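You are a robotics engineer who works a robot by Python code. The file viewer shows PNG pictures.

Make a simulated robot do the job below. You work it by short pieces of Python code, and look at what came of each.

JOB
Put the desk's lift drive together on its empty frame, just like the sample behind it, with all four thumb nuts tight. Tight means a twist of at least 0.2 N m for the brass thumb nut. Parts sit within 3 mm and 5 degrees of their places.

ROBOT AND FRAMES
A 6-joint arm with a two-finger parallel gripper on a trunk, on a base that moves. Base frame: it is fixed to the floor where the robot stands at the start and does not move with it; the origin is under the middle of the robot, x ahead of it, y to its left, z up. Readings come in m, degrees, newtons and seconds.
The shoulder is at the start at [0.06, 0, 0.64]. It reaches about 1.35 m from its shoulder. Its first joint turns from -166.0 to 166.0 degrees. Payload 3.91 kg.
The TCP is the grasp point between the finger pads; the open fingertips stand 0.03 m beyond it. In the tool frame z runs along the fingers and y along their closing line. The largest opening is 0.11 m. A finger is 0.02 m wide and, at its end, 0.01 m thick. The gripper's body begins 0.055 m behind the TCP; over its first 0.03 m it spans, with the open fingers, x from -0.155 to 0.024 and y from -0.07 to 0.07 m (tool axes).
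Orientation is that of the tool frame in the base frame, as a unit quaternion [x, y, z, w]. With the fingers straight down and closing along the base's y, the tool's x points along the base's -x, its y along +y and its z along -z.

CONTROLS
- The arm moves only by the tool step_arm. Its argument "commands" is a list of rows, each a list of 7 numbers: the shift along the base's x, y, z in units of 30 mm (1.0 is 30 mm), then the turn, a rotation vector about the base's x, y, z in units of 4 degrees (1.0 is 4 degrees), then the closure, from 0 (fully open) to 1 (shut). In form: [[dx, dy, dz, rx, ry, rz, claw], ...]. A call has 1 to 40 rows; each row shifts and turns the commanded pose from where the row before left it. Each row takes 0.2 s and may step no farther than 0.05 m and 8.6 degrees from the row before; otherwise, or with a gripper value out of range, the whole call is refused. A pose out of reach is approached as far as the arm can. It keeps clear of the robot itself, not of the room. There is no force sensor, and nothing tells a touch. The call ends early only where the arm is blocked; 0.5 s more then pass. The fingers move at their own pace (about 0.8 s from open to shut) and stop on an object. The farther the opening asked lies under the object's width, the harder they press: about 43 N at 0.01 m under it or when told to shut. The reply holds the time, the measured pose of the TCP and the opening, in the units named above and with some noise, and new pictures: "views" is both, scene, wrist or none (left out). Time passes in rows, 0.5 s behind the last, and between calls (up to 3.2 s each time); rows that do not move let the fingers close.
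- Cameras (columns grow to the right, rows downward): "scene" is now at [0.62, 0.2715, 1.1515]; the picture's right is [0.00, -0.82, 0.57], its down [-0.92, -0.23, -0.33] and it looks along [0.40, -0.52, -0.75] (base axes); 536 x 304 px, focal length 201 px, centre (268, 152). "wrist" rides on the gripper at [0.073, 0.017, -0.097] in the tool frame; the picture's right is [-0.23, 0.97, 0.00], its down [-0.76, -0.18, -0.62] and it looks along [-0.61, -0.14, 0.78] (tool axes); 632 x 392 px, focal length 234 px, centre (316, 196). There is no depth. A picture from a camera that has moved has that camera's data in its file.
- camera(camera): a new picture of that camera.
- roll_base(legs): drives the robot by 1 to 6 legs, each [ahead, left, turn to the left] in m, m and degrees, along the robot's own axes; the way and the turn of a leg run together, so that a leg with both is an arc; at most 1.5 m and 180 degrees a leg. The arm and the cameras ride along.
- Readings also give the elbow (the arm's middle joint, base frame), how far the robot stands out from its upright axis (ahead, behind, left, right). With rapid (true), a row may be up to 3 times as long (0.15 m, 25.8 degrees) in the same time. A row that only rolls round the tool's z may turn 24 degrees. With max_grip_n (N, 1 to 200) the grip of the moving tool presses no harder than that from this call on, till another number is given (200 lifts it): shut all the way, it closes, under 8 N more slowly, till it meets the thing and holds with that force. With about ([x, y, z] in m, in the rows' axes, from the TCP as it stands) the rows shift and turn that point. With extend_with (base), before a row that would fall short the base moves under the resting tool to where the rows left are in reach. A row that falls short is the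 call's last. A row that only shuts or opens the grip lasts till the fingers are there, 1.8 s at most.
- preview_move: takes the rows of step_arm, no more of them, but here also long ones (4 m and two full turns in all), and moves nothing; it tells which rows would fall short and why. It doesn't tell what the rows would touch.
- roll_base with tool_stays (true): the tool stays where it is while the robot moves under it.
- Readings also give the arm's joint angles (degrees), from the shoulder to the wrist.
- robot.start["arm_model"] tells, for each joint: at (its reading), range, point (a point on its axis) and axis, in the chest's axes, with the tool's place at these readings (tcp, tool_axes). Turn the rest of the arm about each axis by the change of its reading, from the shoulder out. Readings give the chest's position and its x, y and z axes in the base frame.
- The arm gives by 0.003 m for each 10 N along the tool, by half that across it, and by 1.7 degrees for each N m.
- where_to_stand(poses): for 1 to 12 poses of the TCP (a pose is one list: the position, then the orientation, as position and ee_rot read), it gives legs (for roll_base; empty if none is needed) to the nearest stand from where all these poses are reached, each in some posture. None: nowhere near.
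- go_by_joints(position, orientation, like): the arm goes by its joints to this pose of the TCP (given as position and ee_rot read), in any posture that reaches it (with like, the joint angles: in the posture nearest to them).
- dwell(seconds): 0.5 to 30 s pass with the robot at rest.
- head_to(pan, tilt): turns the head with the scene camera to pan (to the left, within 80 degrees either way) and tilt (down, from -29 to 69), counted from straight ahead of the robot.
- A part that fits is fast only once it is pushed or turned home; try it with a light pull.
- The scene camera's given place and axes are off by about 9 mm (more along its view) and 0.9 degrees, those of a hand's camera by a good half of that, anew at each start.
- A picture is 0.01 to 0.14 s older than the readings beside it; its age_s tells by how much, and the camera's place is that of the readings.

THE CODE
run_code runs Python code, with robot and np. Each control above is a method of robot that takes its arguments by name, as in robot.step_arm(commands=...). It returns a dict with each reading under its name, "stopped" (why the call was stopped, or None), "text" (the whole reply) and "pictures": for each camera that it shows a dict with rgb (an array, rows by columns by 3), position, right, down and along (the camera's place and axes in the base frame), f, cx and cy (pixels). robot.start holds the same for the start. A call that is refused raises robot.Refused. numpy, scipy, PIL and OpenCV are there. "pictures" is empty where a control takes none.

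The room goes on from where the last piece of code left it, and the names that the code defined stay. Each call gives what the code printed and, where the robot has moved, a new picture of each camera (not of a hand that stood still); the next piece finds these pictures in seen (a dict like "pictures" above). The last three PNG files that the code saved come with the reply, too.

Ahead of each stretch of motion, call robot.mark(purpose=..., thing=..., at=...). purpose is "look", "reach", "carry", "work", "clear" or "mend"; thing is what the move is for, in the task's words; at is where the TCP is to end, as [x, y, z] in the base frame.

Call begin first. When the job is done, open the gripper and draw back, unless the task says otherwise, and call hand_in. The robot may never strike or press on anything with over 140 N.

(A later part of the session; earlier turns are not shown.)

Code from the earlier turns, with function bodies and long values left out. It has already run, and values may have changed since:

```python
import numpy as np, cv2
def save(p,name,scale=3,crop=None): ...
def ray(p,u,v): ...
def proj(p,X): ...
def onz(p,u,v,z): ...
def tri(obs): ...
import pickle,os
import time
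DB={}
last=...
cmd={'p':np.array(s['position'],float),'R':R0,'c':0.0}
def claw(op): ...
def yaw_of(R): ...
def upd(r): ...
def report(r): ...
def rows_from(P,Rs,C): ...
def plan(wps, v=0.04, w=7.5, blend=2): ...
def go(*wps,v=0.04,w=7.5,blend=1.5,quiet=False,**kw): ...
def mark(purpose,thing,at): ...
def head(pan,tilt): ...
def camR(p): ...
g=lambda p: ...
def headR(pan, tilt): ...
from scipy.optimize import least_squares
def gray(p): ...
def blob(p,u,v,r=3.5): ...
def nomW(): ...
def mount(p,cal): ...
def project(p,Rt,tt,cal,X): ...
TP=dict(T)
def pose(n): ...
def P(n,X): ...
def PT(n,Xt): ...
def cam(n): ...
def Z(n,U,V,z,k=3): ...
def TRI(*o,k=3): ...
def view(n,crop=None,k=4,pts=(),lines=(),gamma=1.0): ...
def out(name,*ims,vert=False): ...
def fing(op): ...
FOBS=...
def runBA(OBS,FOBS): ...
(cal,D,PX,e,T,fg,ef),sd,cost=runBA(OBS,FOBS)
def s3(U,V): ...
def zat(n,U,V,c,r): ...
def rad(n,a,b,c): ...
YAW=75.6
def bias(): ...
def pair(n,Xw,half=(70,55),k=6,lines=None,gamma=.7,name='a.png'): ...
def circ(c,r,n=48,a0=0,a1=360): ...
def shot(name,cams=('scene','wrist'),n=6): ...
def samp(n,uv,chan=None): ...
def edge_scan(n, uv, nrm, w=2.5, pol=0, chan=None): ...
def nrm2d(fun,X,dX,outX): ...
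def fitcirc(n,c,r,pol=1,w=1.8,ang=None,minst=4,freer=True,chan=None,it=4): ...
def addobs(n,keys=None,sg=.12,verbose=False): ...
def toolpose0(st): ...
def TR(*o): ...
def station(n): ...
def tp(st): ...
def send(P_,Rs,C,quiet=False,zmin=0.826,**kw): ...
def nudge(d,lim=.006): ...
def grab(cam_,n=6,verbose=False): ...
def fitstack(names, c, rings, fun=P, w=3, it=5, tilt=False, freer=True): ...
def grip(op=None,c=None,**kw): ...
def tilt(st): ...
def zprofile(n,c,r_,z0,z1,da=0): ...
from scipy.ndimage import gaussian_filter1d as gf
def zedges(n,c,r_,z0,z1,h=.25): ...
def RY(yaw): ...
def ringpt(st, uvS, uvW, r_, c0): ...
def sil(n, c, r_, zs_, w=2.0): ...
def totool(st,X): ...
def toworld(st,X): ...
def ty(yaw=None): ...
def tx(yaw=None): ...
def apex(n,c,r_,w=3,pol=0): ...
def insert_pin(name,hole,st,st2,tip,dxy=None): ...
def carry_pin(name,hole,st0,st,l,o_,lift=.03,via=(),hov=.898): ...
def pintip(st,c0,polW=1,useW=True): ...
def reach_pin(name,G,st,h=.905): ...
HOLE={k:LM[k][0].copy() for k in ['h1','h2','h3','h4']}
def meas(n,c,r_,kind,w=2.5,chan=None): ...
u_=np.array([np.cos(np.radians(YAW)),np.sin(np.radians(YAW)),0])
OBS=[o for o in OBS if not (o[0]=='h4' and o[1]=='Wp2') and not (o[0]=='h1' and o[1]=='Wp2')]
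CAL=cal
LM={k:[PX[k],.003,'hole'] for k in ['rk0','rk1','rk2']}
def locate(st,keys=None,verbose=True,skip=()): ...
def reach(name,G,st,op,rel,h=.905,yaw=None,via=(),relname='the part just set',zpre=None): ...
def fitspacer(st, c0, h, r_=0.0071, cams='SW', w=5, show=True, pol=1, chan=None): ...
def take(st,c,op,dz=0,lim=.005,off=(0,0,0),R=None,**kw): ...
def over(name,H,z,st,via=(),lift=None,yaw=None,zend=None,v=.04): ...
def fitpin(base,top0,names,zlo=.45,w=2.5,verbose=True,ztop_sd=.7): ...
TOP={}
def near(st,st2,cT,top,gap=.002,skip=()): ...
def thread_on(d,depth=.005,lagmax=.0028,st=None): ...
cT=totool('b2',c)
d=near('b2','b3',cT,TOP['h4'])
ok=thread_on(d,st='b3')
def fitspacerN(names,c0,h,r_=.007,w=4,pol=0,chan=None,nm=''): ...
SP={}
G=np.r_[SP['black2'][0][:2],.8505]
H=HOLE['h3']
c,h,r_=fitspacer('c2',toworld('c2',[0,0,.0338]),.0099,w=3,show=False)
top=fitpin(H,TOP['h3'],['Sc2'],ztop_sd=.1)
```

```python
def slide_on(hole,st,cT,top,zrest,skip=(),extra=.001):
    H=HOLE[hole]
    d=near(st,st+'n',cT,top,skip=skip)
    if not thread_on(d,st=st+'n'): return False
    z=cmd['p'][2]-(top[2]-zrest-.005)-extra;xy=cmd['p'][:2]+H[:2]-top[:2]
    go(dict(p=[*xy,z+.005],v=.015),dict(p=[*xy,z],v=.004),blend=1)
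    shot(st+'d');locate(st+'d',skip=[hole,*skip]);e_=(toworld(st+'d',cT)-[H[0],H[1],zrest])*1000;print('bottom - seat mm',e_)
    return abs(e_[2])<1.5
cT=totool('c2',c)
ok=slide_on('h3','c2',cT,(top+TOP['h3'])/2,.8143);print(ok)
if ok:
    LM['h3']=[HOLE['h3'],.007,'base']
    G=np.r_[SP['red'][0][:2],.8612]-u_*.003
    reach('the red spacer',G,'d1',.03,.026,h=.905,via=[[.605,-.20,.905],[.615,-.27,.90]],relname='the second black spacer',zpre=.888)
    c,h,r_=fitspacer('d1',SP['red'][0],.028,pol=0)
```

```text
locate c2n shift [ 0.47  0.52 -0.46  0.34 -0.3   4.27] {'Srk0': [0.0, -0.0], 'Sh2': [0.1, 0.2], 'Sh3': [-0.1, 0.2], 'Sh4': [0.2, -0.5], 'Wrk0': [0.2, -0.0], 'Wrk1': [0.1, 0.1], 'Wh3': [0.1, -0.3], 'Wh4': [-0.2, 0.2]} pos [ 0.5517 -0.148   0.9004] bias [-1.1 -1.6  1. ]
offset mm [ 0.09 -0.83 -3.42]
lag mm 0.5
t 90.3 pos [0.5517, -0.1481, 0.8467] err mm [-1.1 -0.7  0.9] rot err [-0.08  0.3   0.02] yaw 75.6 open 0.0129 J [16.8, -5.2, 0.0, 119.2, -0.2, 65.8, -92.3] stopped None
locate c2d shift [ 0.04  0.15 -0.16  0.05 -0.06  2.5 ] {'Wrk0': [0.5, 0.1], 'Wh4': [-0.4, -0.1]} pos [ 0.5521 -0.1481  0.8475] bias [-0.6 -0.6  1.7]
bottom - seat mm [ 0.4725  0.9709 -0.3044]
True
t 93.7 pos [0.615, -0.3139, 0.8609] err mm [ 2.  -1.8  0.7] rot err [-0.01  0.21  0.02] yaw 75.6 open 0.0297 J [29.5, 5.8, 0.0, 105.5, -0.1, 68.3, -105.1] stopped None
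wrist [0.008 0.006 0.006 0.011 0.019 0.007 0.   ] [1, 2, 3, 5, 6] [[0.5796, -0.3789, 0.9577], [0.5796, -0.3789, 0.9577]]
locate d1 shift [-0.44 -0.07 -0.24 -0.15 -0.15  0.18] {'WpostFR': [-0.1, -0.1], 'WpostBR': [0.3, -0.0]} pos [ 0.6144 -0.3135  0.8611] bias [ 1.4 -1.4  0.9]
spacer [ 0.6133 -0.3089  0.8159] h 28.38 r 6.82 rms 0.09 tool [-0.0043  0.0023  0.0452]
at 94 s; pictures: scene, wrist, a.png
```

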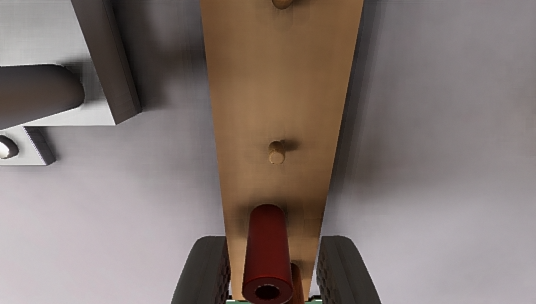

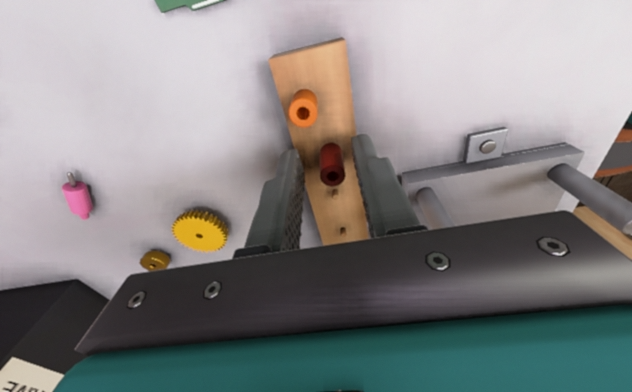

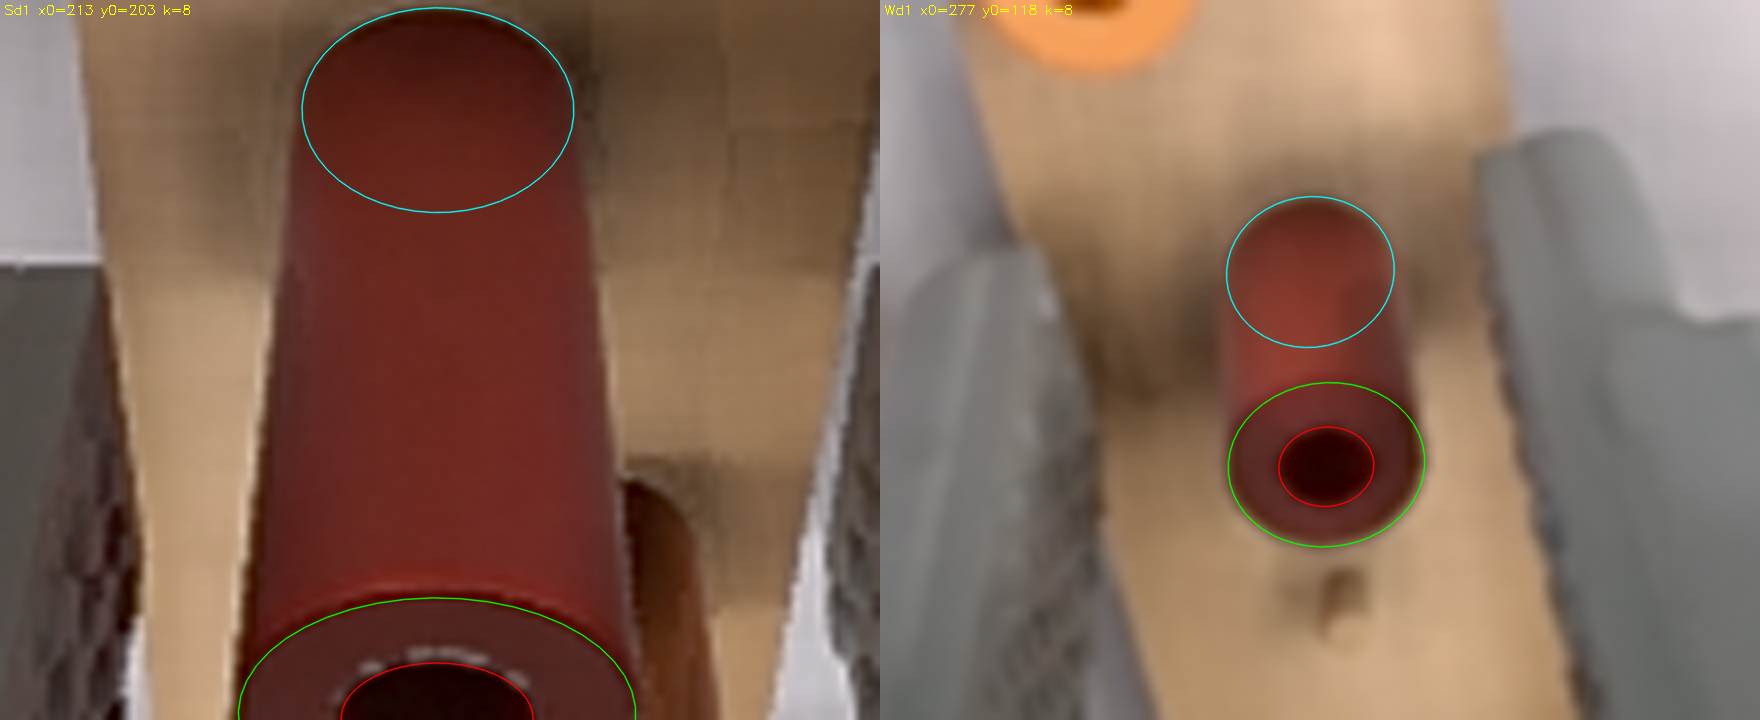

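```python
take('d1',c,.014,off=-u_*.003)
H=HOLE['h1'];over('the red spacer',H-u_*.003,.921,'d2',zend=.86,lift=.927);locate('d2')
c,h,r_=fitspacer('d2',toworld('d2',[-.003,0,.0452]),.028,w=4,show=False,pol=0)
top=fitpin(H,TOP['h1'],['Sd2'],ztop_sd=.1,zlo=.6)
pair('d2',top+[0,0,.014],half=(55,55),k=8,lines=[circ(c+[0,0,h],r_),circ(top,.00235),circ(c,r_),circ(H,.0031)])
```

```text
opening 0.0124
t 97.4 pos [0.5675, -0.0875, 0.9216] err mm [-1.  -0.3  1.4] rot err [-0.15  0.39  0.11] yaw 75.7 open 0.0124 J [9.8, -7.0, 0.0, 112.8, -0.1, 74.1, -85.4] stopped None
locate d2 shift [ 0.13  0.02  0.12  0.47 -0.19  1.3 ] {'Srk0': [-0.2, -0.1], 'Srk1': [0.0, -0.1], 'Srk2': [0.2, 1.0], 'Sh1': [0.2, 0.3], 'Sh2': [0.2, 0.1], 'Wrk0': [0.4, 0.2], 'Wrk1': [0.4, 0.2], 'Wrk2': [0.2, 0.1], 'WpostFL': [-0.0, 0.1], 'Wh1': [-0.2, -0.4], 'Wh2': [-0.2, -0.2]} pos [ 0.5676 -0.0876  0.9226] bias [-0.9 -0.4  2.4]
spacer [ 0.5682 -0.085   0.8771] h 28.03 r 6.82 rms 0.11 tool [-0.0028  0.0001  0.0455]
pin top [ 0.5683 -0.084   0.8637] lean mm [-0.3   0.53 49.19] rms 0.05
at 97 s; pictures: scene, wrist, a.png
```

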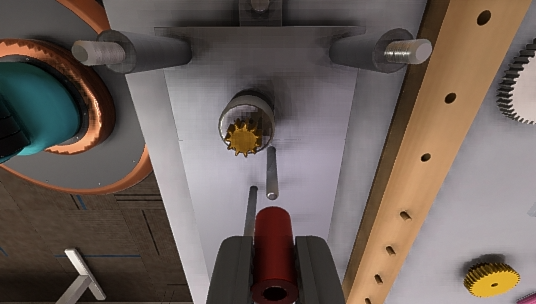

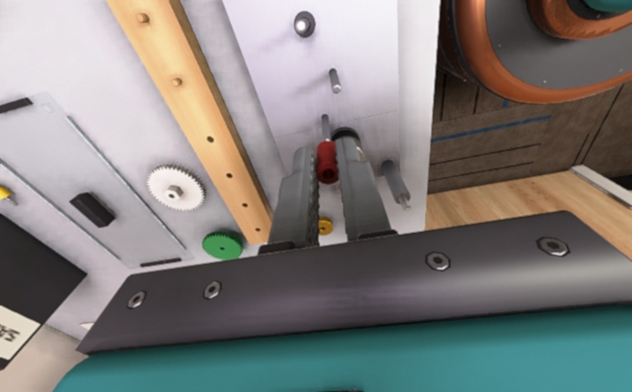

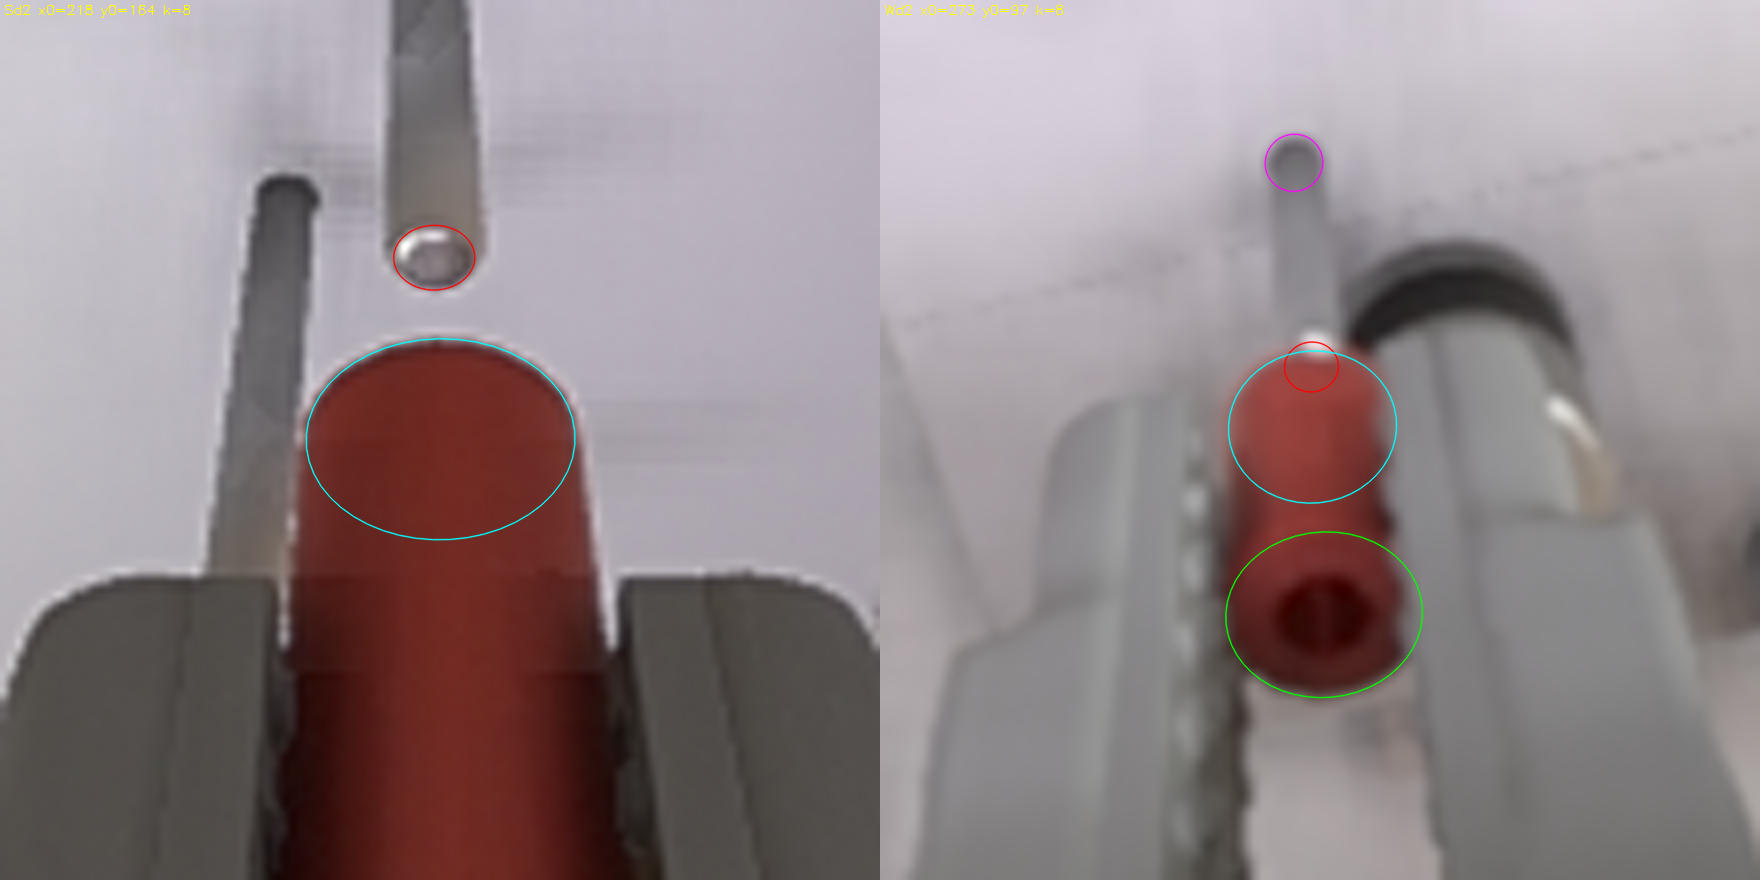

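```python
cT=totool('d2',c)
ok=slide_on('h1','d2',cT,np.r_[top[0],(top[1]+TOP['h1'][1])/2,top[2]],.8145);print(ok)
if ok:
    LM['h1']=[HOLE['h1'],.007,'base']
    o_,_=fitspacerN(['Wd1','S2','S1b'],SP['orange'][0],.019,w=3,nm='orange')
    G=np.r_[o_[:2],.8565]
    reach('the orange spacer',G,'e1',.03,.024,h=.905,via=[[.605,-.19,.905],[.615,-.28,.90]],relname='the red spacer',zpre=.882)
    c,h,r_=fitspacer('e1',o_,.019,pol=0)
```

```text
wrist [0.006 0.007 0.008 0.093 0.022 0.007 0.   ] [1, 2, 4, 5, 6] [[0.5322, -0.153, 1.0071], [0.5322, -0.153, 1.0071]]
locate d2n shift [ 0.06  0.33  0.15  0.98 -0.13  1.24] {'Srk0': [-0.1, -0.2], 'Srk1': [-0.0, -0.2], 'Srk2': [0.3, 0.8], 'Sh1': [0.1, 0.3], 'Sh2': [0.0, 0.1], 'Wrk0': [0.5, 0.2], 'Wrk1': [0.4, 0.1], 'Wrk2': [0.2, 0.1], 'WpostFL': [-0.1, 0.2], 'Wh1': [-0.2, -0.3], 'Wh2': [-0.1, -0.3]} pos [ 0.5675 -0.0873  0.9108] bias [-1.1 -0.7  2. ]
offset mm [ 0.27  0.31 -1.57]
lag mm -0.9
t 101.2 pos [0.5685, -0.0871, 0.8604] err mm [-0.7 -0.6  3.3] rot err [0.01 0.37 0.11] yaw 75.7 open 0.0124 J [9.8, -5.3, 0.0, 118.0, 0.0, 67.3, -85.4] stopped None
wrist [0.057 0.036 0.031 0.006 0.011 0.008 0.   ] [3, 4, 5, 6] [[0.5337, -0.1522, 0.9579], [0.5337, -0.1522, 0.9579]]
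locate d2d shift [-0.24 -0.   -0.68  0.14 -0.26  1.74] {'Wrk0': [0.3, 0.1], 'Wrk1': [0.1, 0.0], 'Wrk2': [-0.2, 0.2], 'WpostFL': [-0.0, -0.2], 'Wh2': [-0.3, -0.5]} pos [ 0.5682 -0.0869  0.86  ] bias [-1.  -0.5  2.9]
bottom - seat mm [ 0.0529  0.3091 -0.043 ]
True
orange [ 0.6126 -0.3443  0.816 ] h 19.34 rms 0.14
t 105.6 pos [0.6147, -0.3439, 0.8554] err mm [ 1.1  0.4 -0.1] rot err [-0.06  0.46  0.02] yaw 75.6 open 0.0295 J [31.9, 7.5, 0.0, 104.1, -0.1, 68.3, -107.5] stopped None
locate e1 shift [-0.47 -0.2  -0.62 -0.36 -0.34  0.37] {'WpostFR': [-0.1, -0.2], 'WpostBR': [0.3, -0.0]} pos [ 0.6137 -0.3442  0.855 ] bias [ 0.1  0.2 -0.5]
spacer [ 0.6128 -0.3444  0.8166] h 18.24 r 7.17 rms 0.12 tool [0.0004 0.0007 0.0384]
at 106 s; pictures: scene, wrist, a.png
```

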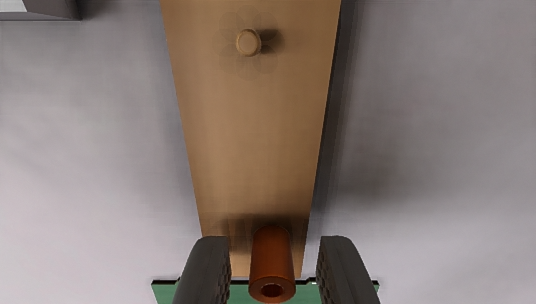

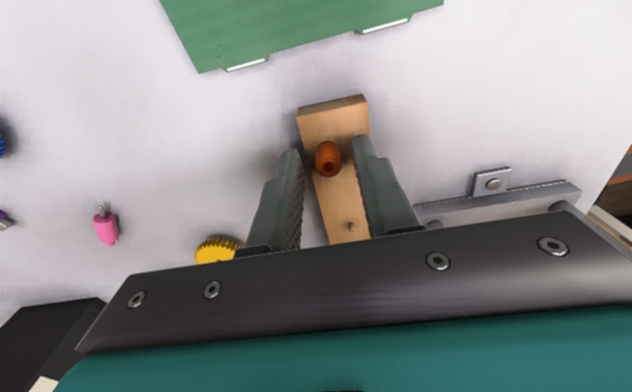

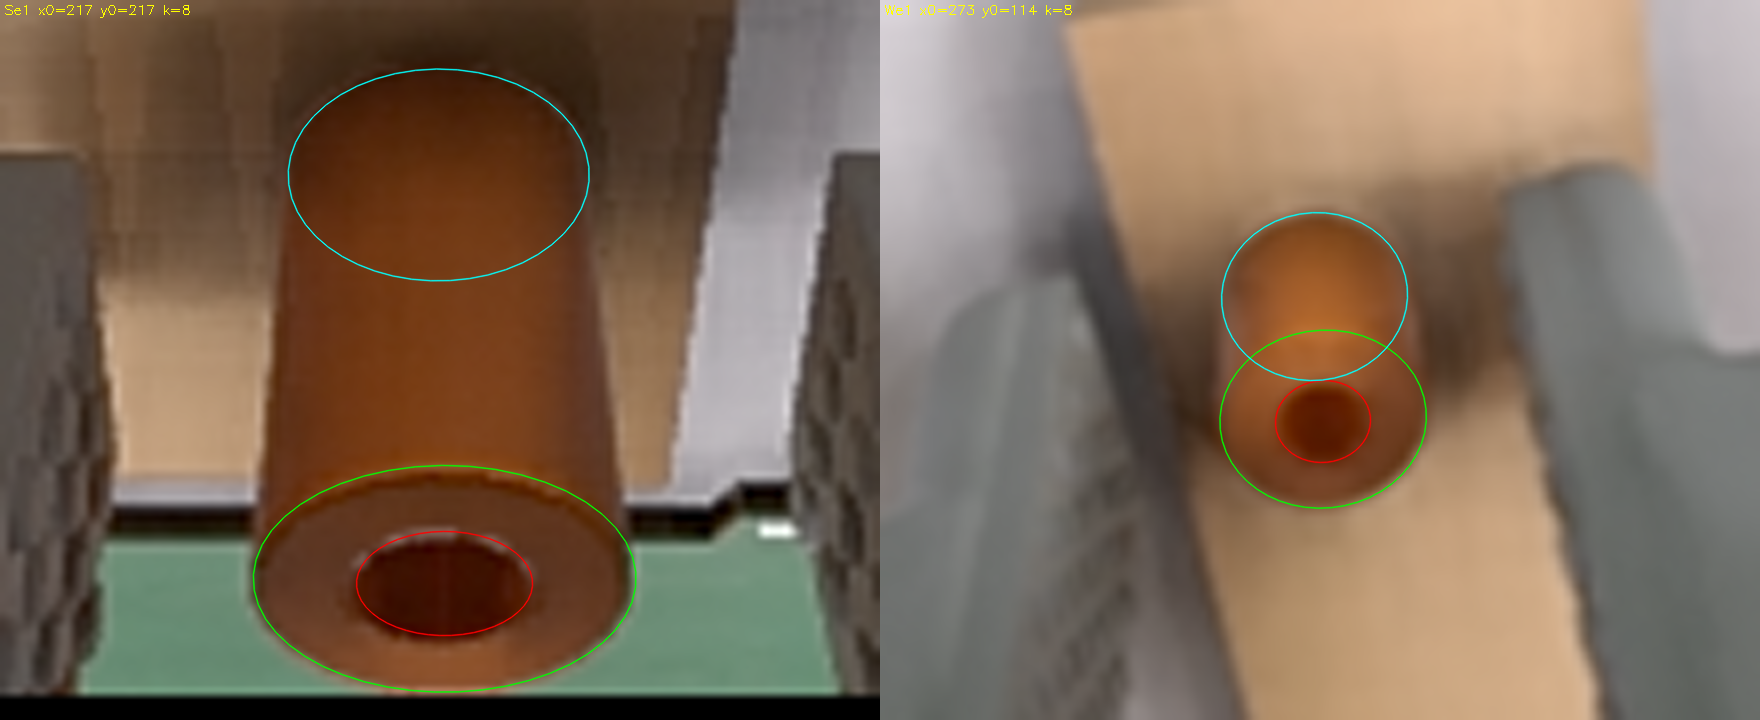

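```python
take('e1',c,.014,dz=.002)
H=HOLE['h2'];over('the orange spacer',H,.917,'e2',zend=.855,lift=.932,yaw=71);locate('e2')
c,h,r_=fitspacer('e2',toworld('e2',[0,0,.041]),.019,w=4,show=False,pol=0)
top=fitpin(H,TOP['h2'],['Se2'],ztop_sd=.1,zlo=.6)
pair('e2',top+[0,0,.014],half=(55,55),k=8,lines=[circ(c+[0,0,h],r_),circ(top,.00235),circ(c,r_),circ(H,.0031)])
```

```text
opening 0.0129
t 109.7 pos [0.5481, -0.1132, 0.9166] err mm [-0.4 -0.8  0.4] rot err [-0.01  0.21  0.04] yaw 71.0 open 0.0129 J [13.2, -8.4, 0.0, 114.7, 0.0, 73.5, -84.3] stopped None
locate e2 shift [-0.47 -0.09  0.18  0.19  0.32  3.01] {'Srk0': [-0.1, -0.1], 'Srk1': [0.1, -0.1], 'Sh1': [0.0, 0.0], 'Sh2': [0.1, 0.0], 'Sh3': [-0.1, 0.5], 'Wrk0': [0.3, -0.0], 'Wrk1': [0.3, 0.0], 'Wrk2': [0.0, 0.0], 'WpostFL': [-0.2, 0.4], 'Wh2': [-0.2, -0.4], 'Wh3': [-0.1, -1.5]} pos [ 0.5473 -0.1135  0.9179] bias [-1.1 -1.1  1.7]
spacer [ 0.5473 -0.1132  0.8766] h 19.17 r 6.89 rms 0.15 tool [-0.0003  0.0002  0.0413]
pin top [ 0.5476 -0.1122  0.8636] lean mm [-0.27  0.43 49.19] rms 0.06
at 110 s; pictures: scene, wrist, a.png
```

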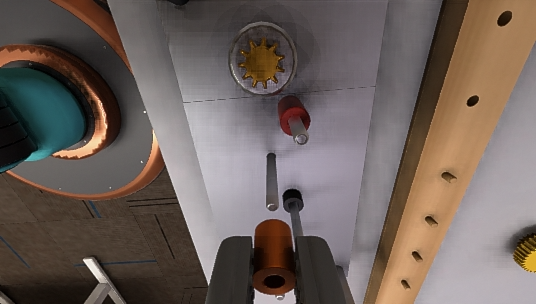

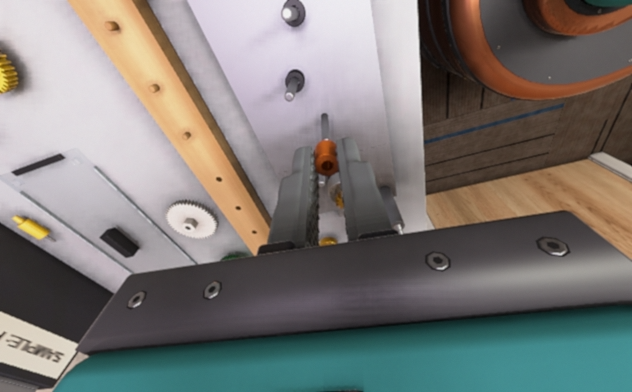

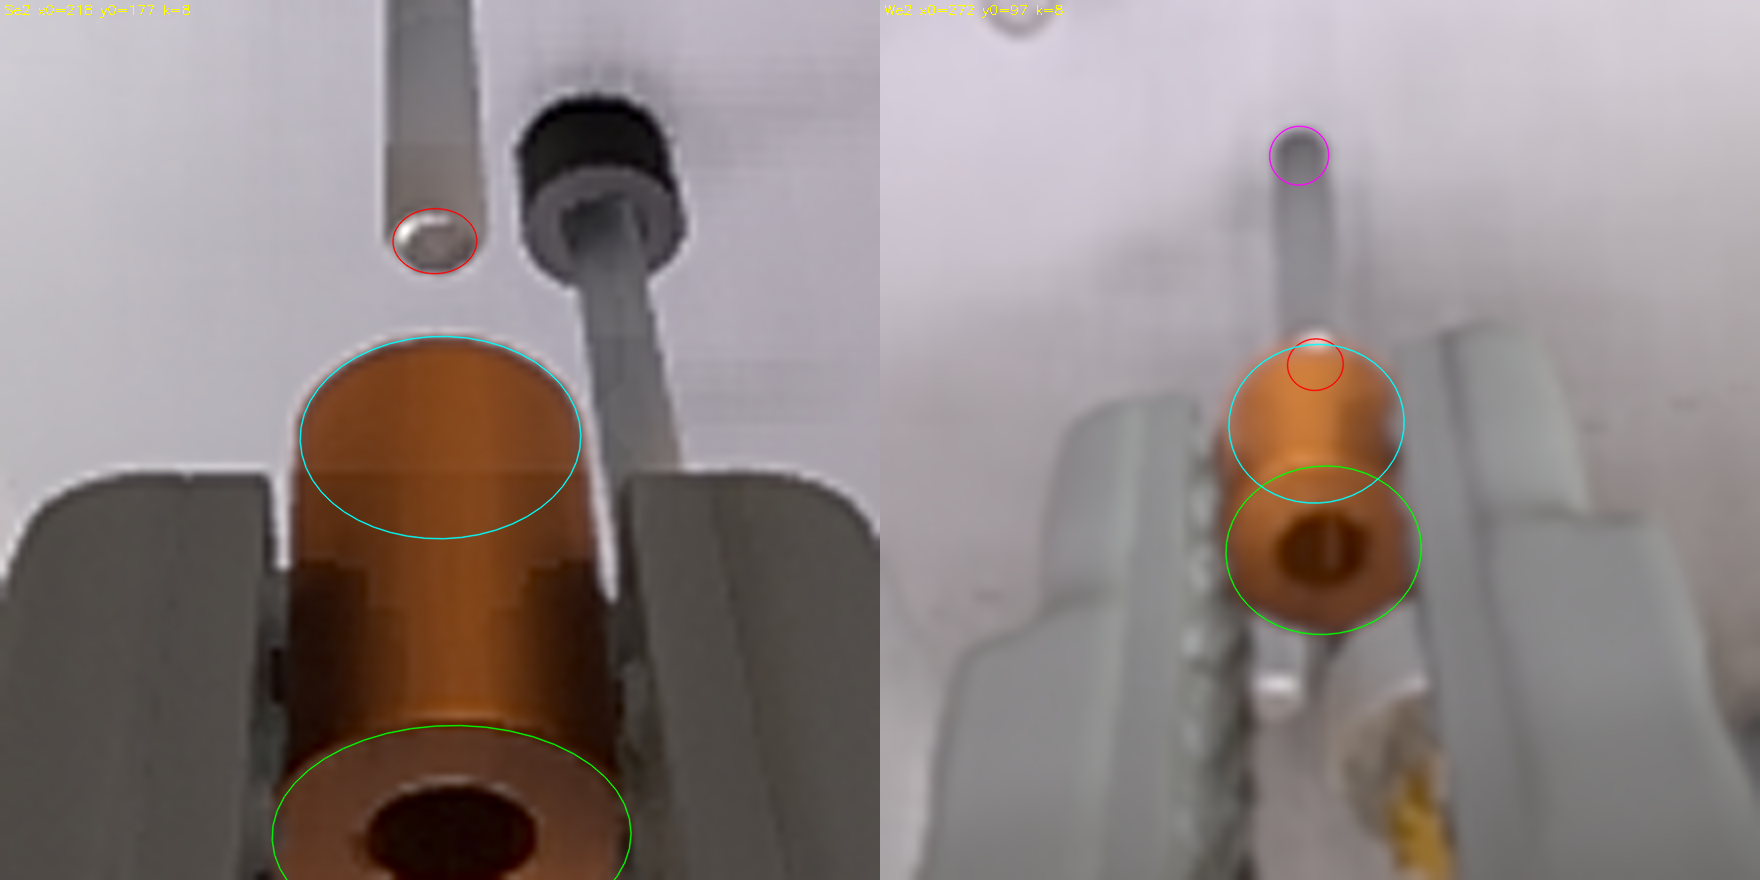

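```python
for k in HOLE: TOP[k]=HOLE[k]+[0,0,.0487]
cT=totool('e2',c)
ok=slide_on('h2','e2',cT,TOP['h2']+[-.0002,.0001,0],.8144);print(ok)
LM['h2']=[HOLE['h2'],.007,'base']
def ortho(n,c,half=.035,px=.0001,gamma=.8):
    xs=np.arange(-half,half,px);Xg,Yg=np.meshgrid(xs,xs);X=np.stack([c[0]+Xg,c[1]-Yg,np.full_like(Xg,c[2])],-1);uv=P(n,X)
    im=cv2.remap(DB[n]['img'],(uv[...,0]-.5).astype(np.float32),(uv[...,1]-.5).astype(np.float32),cv2.INTER_CUBIC)
    im=(255*(np.clip(im,0,255)/255)**gamma).astype(np.uint8).copy();m=len(xs)//2
    cv2.drawMarker(im,(m,m),(255,0,0),cv2.MARKER_CROSS,14,1);cv2.putText(im,n,(4,14),cv2.FONT_HERSHEY_SIMPLEX,.45,(255,255,0),1);return im
pickle.dump((DB,CAL,TP,PX),open('db.pkl','wb'))
Wc=PX['white']*[1,1,0]+[0,0,.8068]
out('a.png',ortho('Sq1',Wc,px=.00012),ortho('Wr1',Wc,px=.00012),ortho('Ss1',PX['green'],px=.00012))
out('b.png',ortho('Wb1',PX['yellow'],px=.00012),ortho('S3c',PX['yellow'],px=.00012),ortho('S2',PX['blue'],px=.00012))
```

```text
wrist [0.008 0.032 0.012 0.007 0.04  0.007 0.   ] [3, 5, 6] [[0.5076, -0.1747, 1.0024], [0.5076, -0.1747, 1.0024]]
locate e2n shift [-0.19 -0.02  0.22  0.03  0.15  3.44] {'Srk0': [0.0, -0.1], 'Sh1': [0.0, -0.1], 'Sh2': [0.2, 0.1], 'Sh3': [-0.1, 0.5], 'Wrk0': [0.3, -0.0], 'Wrk1': [0.1, -0.0], 'Wrk2': [0.0, 0.1], 'WpostFL': [-0.1, 0.2], 'Wh2': [-0.1, -0.4], 'Wh3': [-0.1, -1.6]} pos [ 0.5475 -0.1122  0.906 ] bias [-1.3 -0.5  1.3]
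offset mm [ 0.16 -0.55 -1.56]
lag mm 0.3
t 113.1 pos [0.5486, -0.1145, 0.856] err mm [-0.6 -2.1  2.6] rot err [0.08 0.28 0.04] yaw 71.0 open 0.0128 J [13.2, -6.6, 0.0, 119.7, 0.0, 66.8, -84.4] stopped None
wrist [0.031 0.008 0.025 0.009 0.013 0.028 0.   ] [1, 3, 4, 6] [[0.5086, -0.1773, 0.9527], [0.5086, -0.1773, 0.9527]]
locate e2d shift [-0.92  0.09 -0.    0.1  -0.1   5.07] {'Wrk0': [0.3, 0.2], 'Wrk1': [0.1, 0.1], 'Wh3': [-0.3, -0.8]} pos [ 0.5478 -0.1142  0.8562] bias [-1.4 -1.8  2.8]
bottom - seat mm [-0.1981 -1.2279  0.4694]
True
at 113 s; pictures: scene, wrist, a.png, b.png
```

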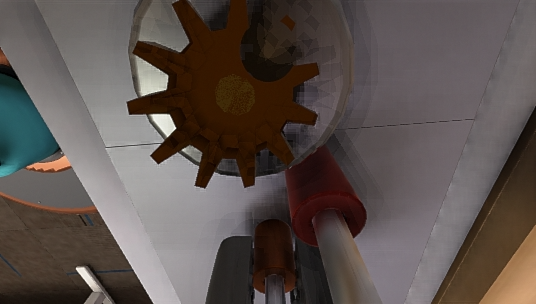

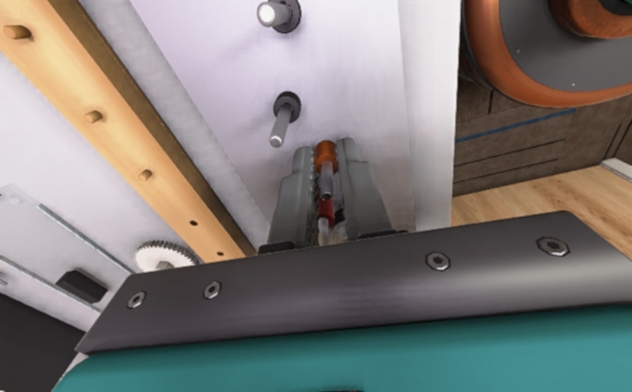

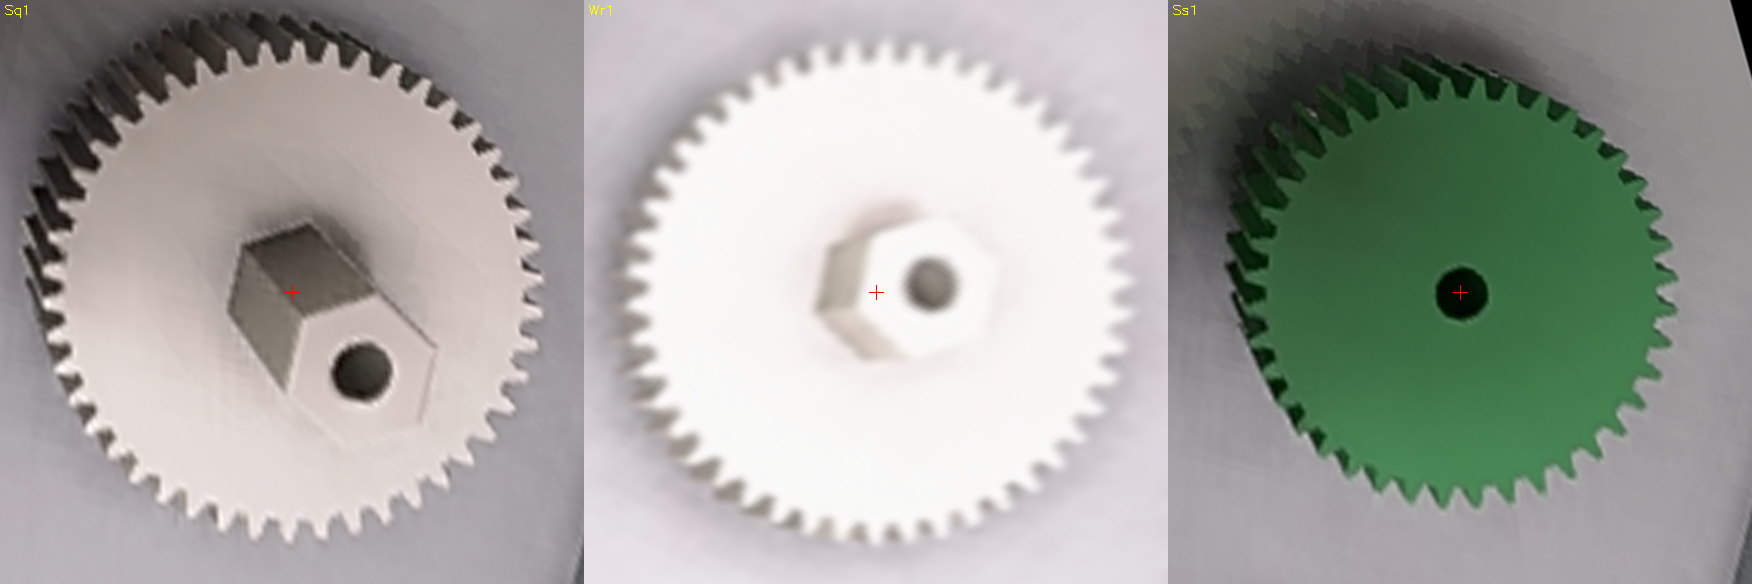

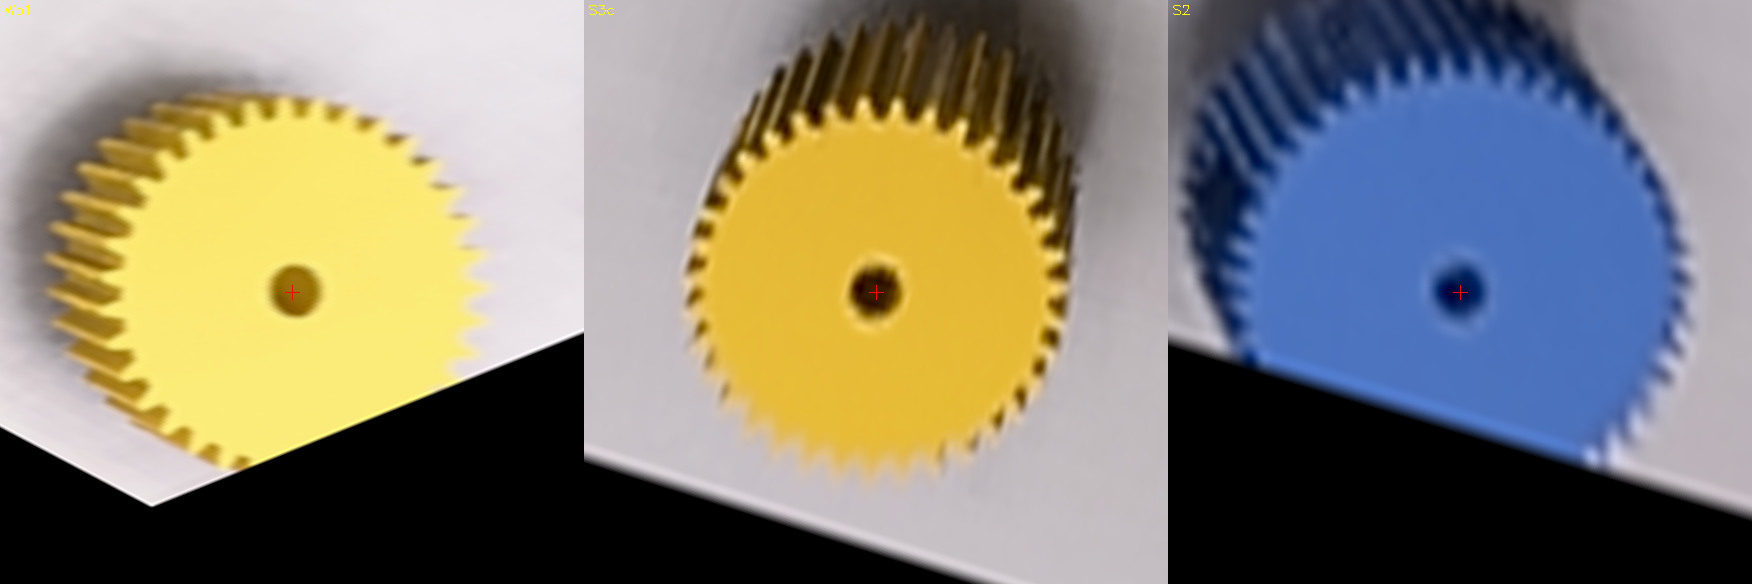

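```python
def teeth(n,c,r_,amask=None,Ns=range(8,60),band=.0006):
    a=np.radians(np.arange(0,360,.5));acc=0
    for rr in np.linspace(r_-band,r_+band,5):
        uv=P(n,np.asarray(c)+rr*np.c_[np.cos(a),np.sin(a),0*a]);acc=acc+samp(n,uv)/5
    H_,W_=DB[n]['img'].shape[:2];m=(uv[:,0]>1)&(uv[:,0]<W_-1)&(uv[:,1]>1)&(uv[:,1]<H_-1)
    if amask is not None: m&=np.abs((np.degrees(a)-amask[0]+180)%360-180)<amask[1]
    s_=(acc-gf(acc,14,mode='wrap'))*m;F={N:(s_*np.exp(-1j*N*a)).sum()/m.sum() for N in Ns};N=max(F,key=lambda k:abs(F[k]))
    return N,round(abs(F[N]),1),round(np.degrees(-np.angle(F[N]))/N,2)
print('white',teeth('Wr1',Wc,.0288),teeth('Sq1',Wc,.0288),'green',teeth('Ss1',PX['green'],.0251,(130,80)),'yellow',teeth('S3c',PX['yellow'],.022,(90,90)),teeth('Wm2',PX['yellow'],.022),'blue',teeth('S2',PX['blue'],.027,(120,60)))
placed={'h4':['c1','c2','c2n','c2d','d1','d2','d2n','d2d','e2','e2n','e2d'],'h3':['d2','d2n','d2d','e2','e2n','e2d'],'h1':['e2','e2n','e2d'],'h2':[]}
new=['b2','b3','b4','c2','c2n','c2d','d2','d2n','d2d','e2','e2n','e2d']
OB=[o for o in OBS if o[1][1:] not in new]
for st in new:
    for n in ['S'+st,'W'+st]:
        for k in ['rk0','rk1','rk2','postFL','postFR','postBL','postBR','h1','h2','h3','h4']:
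            if k in placed and st in placed[k]:
                continue
            if k in HOLE and st in {'h4':['b4'],'h3':['c2d'],'h1':['d2d'],'h2':['e2d']}[k]: continue
            r_,kind=(.0031,'base') if k in HOLE else LM[k][1:3]
            f_=meas(n,PX[k],r_,kind,w=2.5)
            if f_ and np.linalg.norm(f_['c']-PX[k])<.0015: OB.append((k+('b' if k in HOLE else ''),n,*f_['uv'],.25 if kind=='hole' else .35))
for k in ['h1','h3','h4']:
    for st in placed[k]:
        for n in ['S'+st,'W'+st]:
            f_=meas(n,PX[k],.007,'base',w=2.5)
            if f_ and np.linalg.norm(f_['c']-PX[k])<.002: OB.append(('sp'+k[1],n,*f_['uv'],.35))
from collections import Counter
cnt=Counter(o[0] for o in OB);print(cnt)
OB=[o for o in OB if cnt[o[0]]>=2 and (o[0] not in('sp1','sp3','sp4','h1b','h2b','h3b','h4b') or len({x[1][0] for x in OB if x[0]==o[0]})==2)]
t0=time.time();(cal,D,PXn,e,T,fg,ef),sd,cost=runBA(OB,FOBS);print(time.time()-t0,cost,np.sqrt((e**2).mean()),len(OB));print(cal.reshape(2,8))
for s_,d_ in zip(sorted({station(o[1]) for o in OB}),D): print(s_,(d_*1000).round(1),end='; ')
print()
for k in PXn:
    if k[:2] in('rk','po','sp','h1','h2','h3','h4'): print(k,PXn[k],((PXn[k]-PX.get(k,PX.get('h'+k[-1] if k[0]=='s' else k[:2])))*1000).round(2))
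```

```text
white (46, np.float64(15.5), np.float64(2.97)) (46, np.float64(28.9), np.float64(2.73)) green (40, np.float64(8.8), np.float64(4.34)) yellow (35, np.float64(30.0), np.float64(1.14)) (35, np.float64(15.1), np.float64(1.93)) blue (43, np.float64(10.6), np.float64(1.09))
Counter({'rk0': 30, 'h1': 26, 'h2': 26, 'rk1': 19, 'h3': 18, 'postFL': 18, 'postFR': 15, 'h2b': 13, 'nutB': 11, 'rk2': 11, 'postBR': 11, 'h4': 10, 'mhole': 10, 'yellow': 8, 'boxFR': 7, 'h3b': 7, 'h1b': 7, 'black1': 6, 'white': 5, 'postBL': 5, 'sp3': 5, 'sp4': 5, 'nutA': 4, 'red': 4, 'black2': 4, 'h4b': 4, 'green': 3, 'blue': 3, 'orange': 3, 'boxFL': 3, 'nutC': 2, 'nutD': 2, 'sp1': 2})
48.4913969039917 102.17103067830712 0.19745237323194917 305
[[-0.0055  0.0019  0.0074  0.003  -0.0104 -0.0003  0.      0.    ]
 [-0.0013 -0.0058  0.0083 -0.0017 -0.0026  0.0042  0.      0.    ]]
0 [ 0.3 -0.8 -0.2  0.7  0.5  0.5]; 1 [-0.  -0.  -0.5  0.1  0.3 -0.2]; 2 [-0.1 -0.1 -0.1  0.2  0.4 -0.2]; 2b [ 0.  -0.1  0.   0.  -0.5  0.3]; 3 [ 0.5  0.1  0.1 -0.1 -1.2  0.9]; b2 [ 0.1  0.5 -0.1  0.3  0.3  1.1]; b3 [-0.5  0.2 -0.   0.2  0.4  0.6]; b4 [-0.   0.5  0.   0.1  0.   0. ]; c2 [-0.8  0.3 -0.6  0.2  1.1  0.5]; c2d [-0.2  0.2 -0.   0.1  0.   0.7]; c2n [ 0.4  0.6 -0.3  0.1 -0.   0.9]; d2 [ 0.1  0.1  0.1  0.1 -0.6  0.1]; d2d [-0.2 -0.1 -0.5 -0.3  0.1  0.4]; d2n [ 0.   0.4  0.2  0.6 -0.5  0.2]; e2 [-0.4 -0.   0.1  0.1  0.2  0.5]; e2d [-0.4  0.7 -0.2  0.1  0.6  0.6]; e2n [-0.2  0.1  0.2 -0.1 -0.2  1.1]; m1 [-0.  -0.3  0.1 -0.6 -0.2 -0.4]; m3 [ 0.3 -0.2  0.2 -0.9 -0.1 -0.2]; m4 [ 0.1 -0.5 -0.1 -1.  -0.2  0.4]; m5 [ 0.2 -0.3  0.2 -0.3 -0.2  0.3]; m6 [ 0.3 -0.1  0.2 -0.1 -0.2  0.4]; m7 [ 0.4 -0.7  0.1 -0.3 -0.2  0.4]; m8 [ 0.1 -0.6  0.2 -0.3 -0.1  0.2]; p1 [ 0.1 -0.4  0.  -0.4  0.1 -0. ]; p2 [ 0.1  0.3  0.1  0.1  0.1 -0.2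]; p3 [-0.3 -0.2 -0.  -0.4  0.8 -0.8]; p4 [-0.2  0.2 -0.6 -0.1  0.9 -0.7]; p5 [-0.2  0.5 -0.1  0.2  0.2  0.4]; q1 [ 0.1 -0.4 -0.3  0.1  0.1 -1.9]; q2 [-0.1 -0.3  0.6 -0.2 -2.  -1.3]; q3 [-0.  -0.2  0.  -0.1 -0.2 -0.6]; r1 [ 0.3 -0.4  0.1 -0.1  0.3 -0.5]; r2 [-0.   0.1 -0.1  0.1  0.4  1. ]; r3 [-0.1  0.5  0.3  0.5 -0.2  0.5]; r4 [ 0.  -0.1 -0.  -0.2  0.2  0.3]; s1 [ 0.5  0.3  0.4  0.  -0.1 -0.8]; s2 [-0.2  0.4 -0.2  0.2  0.5  0.4]; s3 [ 0.4  0.1  0.2 -0.3 -0.5  0. ]; 
h1 [ 0.5687 -0.0847  0.8147] [ 0.08 -0.16  0.2 ]
h1b [ 0.5686 -0.0843  0.8147] [-0.04  0.27  0.22]
h2 [ 0.5479 -0.1128  0.8146] [ 0.08 -0.14  0.2 ]
h2b [ 0.5478 -0.1124  0.8147] [-0.04  0.21  0.28]
h3 [ 0.5515 -0.1496  0.8145] [ 0.08 -0.13  0.19]
h3b [ 0.5514 -0.1493  0.8147] [-0.07  0.17  0.43]
h4 [ 0.5294 -0.1818  0.8144] [ 0.09 -0.12  0.19]
h4b [ 0.5294 -0.1815  0.8147] [0.1  0.11 0.49]
postBL [ 0.6204 -0.0358  0.8145] [ 0.07 -0.21  0.14]
postBR [ 0.5664 -0.2448  0.814 ] [ 0.04 -0.02  0.19]
postFL [ 0.535  -0.0136  0.8145] [-0.01 -0.11  0.08]
postFR [ 0.4813 -0.223   0.8141] [ 0.04 -0.08  0.16]
rk0 [ 0.6694 -0.1151  0.8167] [ 0.09 -0.32  0.17]
rk1 [ 0.6802 -0.0766  0.8168] [ 0.16 -0.3   0.09]
rk2 [ 0.691  -0.0381  0.817 ] [ 0.58  0.18 -0.53]
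sp3 [ 0.5517 -0.1486  0.815 ] [0.28 0.91 0.66]
sp4 [ 0.5289 -0.1815  0.8148] [-0.4   0.1   0.64]
at 113 s; pictures: none, as the robot has not moved
```

```python
OBS=OB;CAL=cal;TP.update(T);PX.update(PXn)
for k in HOLE: HOLE[k]=PX[k].copy();TOP[k]=HOLE[k]+[0,0,.0486]
LM={k:[PX[k],.003,'hole'] for k in ['rk0','rk1','rk2']}
LM.update({k:[PX[k],.006,'base'] for k in ['postFL','postFR','postBL','postBR']})
LM.update({k:[PX[k],.007,'base'] for k in ['sp3','sp4']})
G=np.r_[PX['white'][:2],.8425]
reach('the white gear',G,'f1',.032,.024,h=.905,yaw=77.5,relname='the orange spacer',via=[[.64,-.10,.905]],zpre=.875)
def bore(st,c0,r_=.0033,cams='SW',w=3,pol=1,chan=None):
    o=[]
    for ch in cams:
        f_=fitcirc(ch+st,c0,r_,pol=pol,w=w,it=5,chan=chan);print(ch,None if f_ is None else (f_['c'],round(f_['r']*1e3,2),round(f_['rms'],2),round(f_['frac'],2)))
        if f_: o.append((ch+st,*f_['uv']))
    X,e_=TR(*o);print('bore',X,e_,'tool',totool(st,X));return X
X=bore('f1',PX['white'],w=5)
pair('f1',X,half=(85,60),k=5,lines=[circ(X,.0033),circ(X-[0,0,.01],.030)])
```

```text
t 116.3 pos [0.7531, -0.0891, 0.8416] err mm [-1.5 -3.5  0.1] rot err [-0.24  0.32 -0.  ] yaw 77.5 open 0.0319 J [7.1, 12.1, 0.0, 99.8, -0.4, 67.9, -84.6] stopped None
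wrist [0.006 0.006 0.009 0.006 0.021 0.007 0.   ] [1, 2, 3, 5, 6] [[0.721, -0.1534, 0.9371], [0.721, -0.1534, 0.9371]]
locate f1 shift [-0.43  0.38  0.43  0.18  0.15  0.27] {'Srk1': [-0.2, 0.0], 'Wrk0': [-0.1, 0.0], 'Wrk1': [-0.0, -0.1], 'Wrk2': [0.0, -0.1]} pos [ 0.753  -0.0876  0.8416] bias [-1.6 -2.1  0.1]
S (array([ 0.7539, -0.0848,  0.8171]), np.float64(3.18), 0.1, np.float64(1.0))
W (array([ 0.7537, -0.0852,  0.8171]), np.float64(3.01), 0.03, np.float64(1.0))
bore [ 0.7538 -0.0851  0.8169] [[-0.0, -0.0], [-0.0, 0.0]] tool [-0.0028 -0.0002  0.0247]
at 116 s; pictures: scene, wrist, a.png
```

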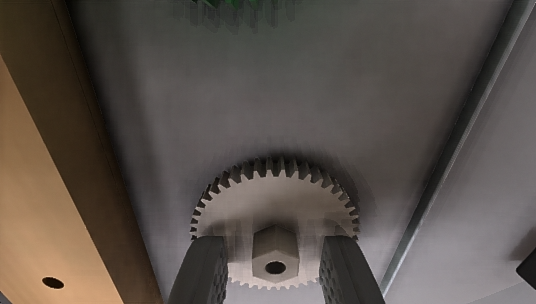

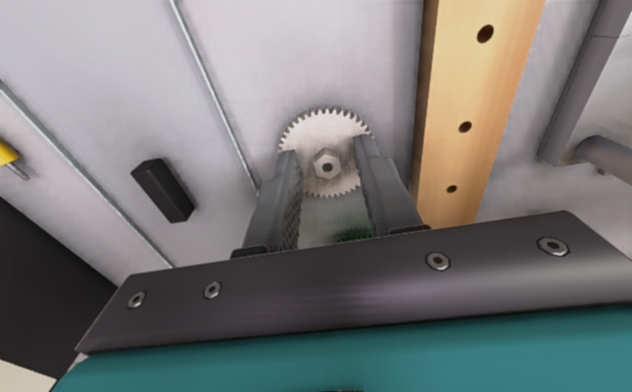

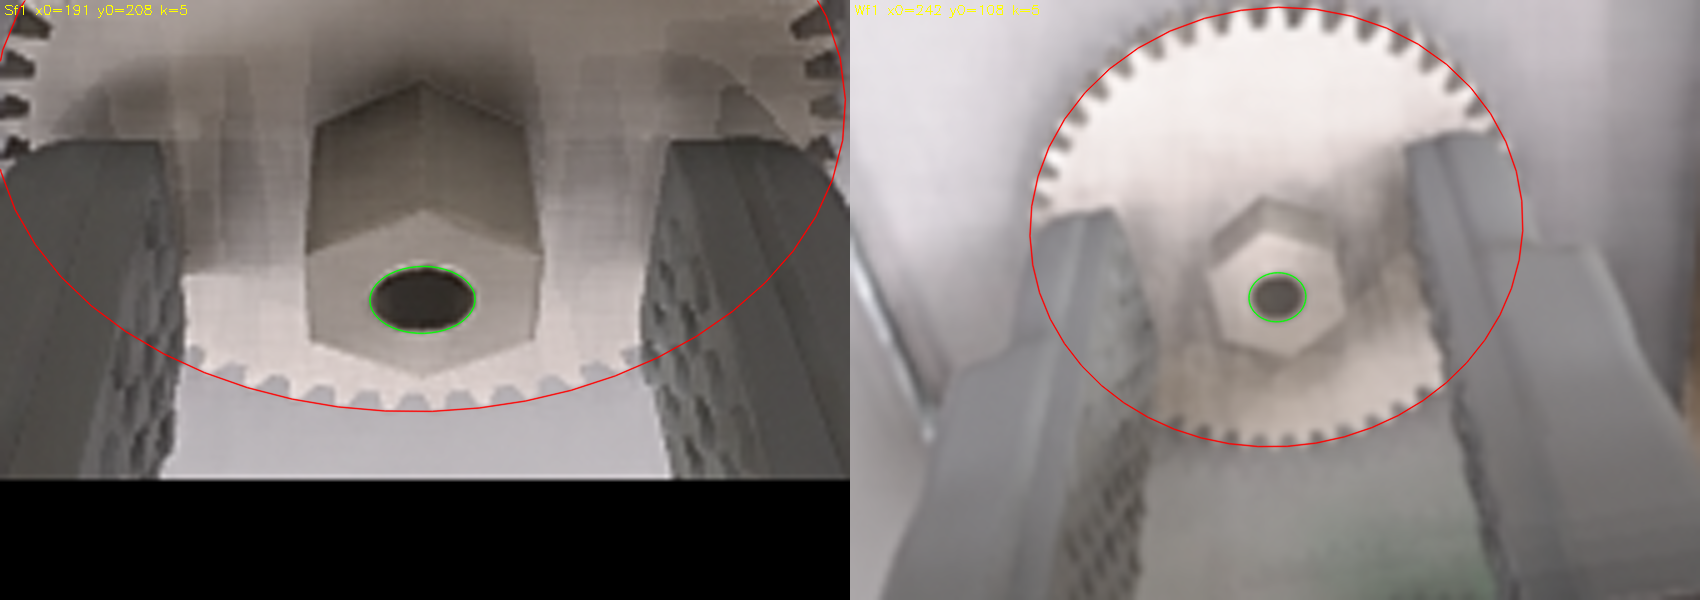

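```python
take('f1',X,.015,dz=-.0015)
H=HOLE['h4'];over('the white gear',H,.911,'f2',zend=.8655,lift=.917,yaw=YAW);locate('f2')
X=bore('f2',toworld('f2',[0,0,.0232]),w=4)
pair('f2',X,half=(85,70),k=5,lines=[circ(X,.0033),circ(X-[0,0,.01],.030),circ(H,.007)])
```

```text
opening 0.0158
t 120.3 pos [0.5293, -0.1837, 0.9115] err mm [-0.7 -2.1  1.3] rot err [ 0.17  0.35 -0.14] yaw 75.5 open 0.0158 J [21.4, -7.8, 0.0, 114.8, 0.0, 72.9, -96.9] stopped None
wrist [0.066 0.006 0.017 0.02  0.101 0.036 0.   ] [1, 2, 3, 5, 6] [[0.4934, -0.2491, 1.0088], [0.4934, -0.2491, 1.0088]]
locate f2 shift [ 0.59 -0.06 -0.26 -0.07 -0.21  0.39] {'Ssp3': [0.2, -0.1], 'Ssp4': [-0.0, -0.1], 'Wrk0': [0.2, 0.0], 'WpostFR': [-0.0, -0.1], 'WpostBR': [-0.2, -0.2]} pos [ 0.53   -0.1836  0.9118] bias [-0.  -2.   1.6]
S (array([ 0.5295, -0.1849,  0.8886]), np.float64(3.22), 0.12, np.float64(1.0))
W (array([ 0.53  , -0.1833,  0.8886]), np.float64(3.06), 0.07, np.float64(1.0))
bore [ 0.5298 -0.1837  0.8893] [[0.0, 0.0], [0.0, -0.0]] tool [0.0002 0.0002 0.0225]
at 120 s; pictures: scene, wrist, a.png
```

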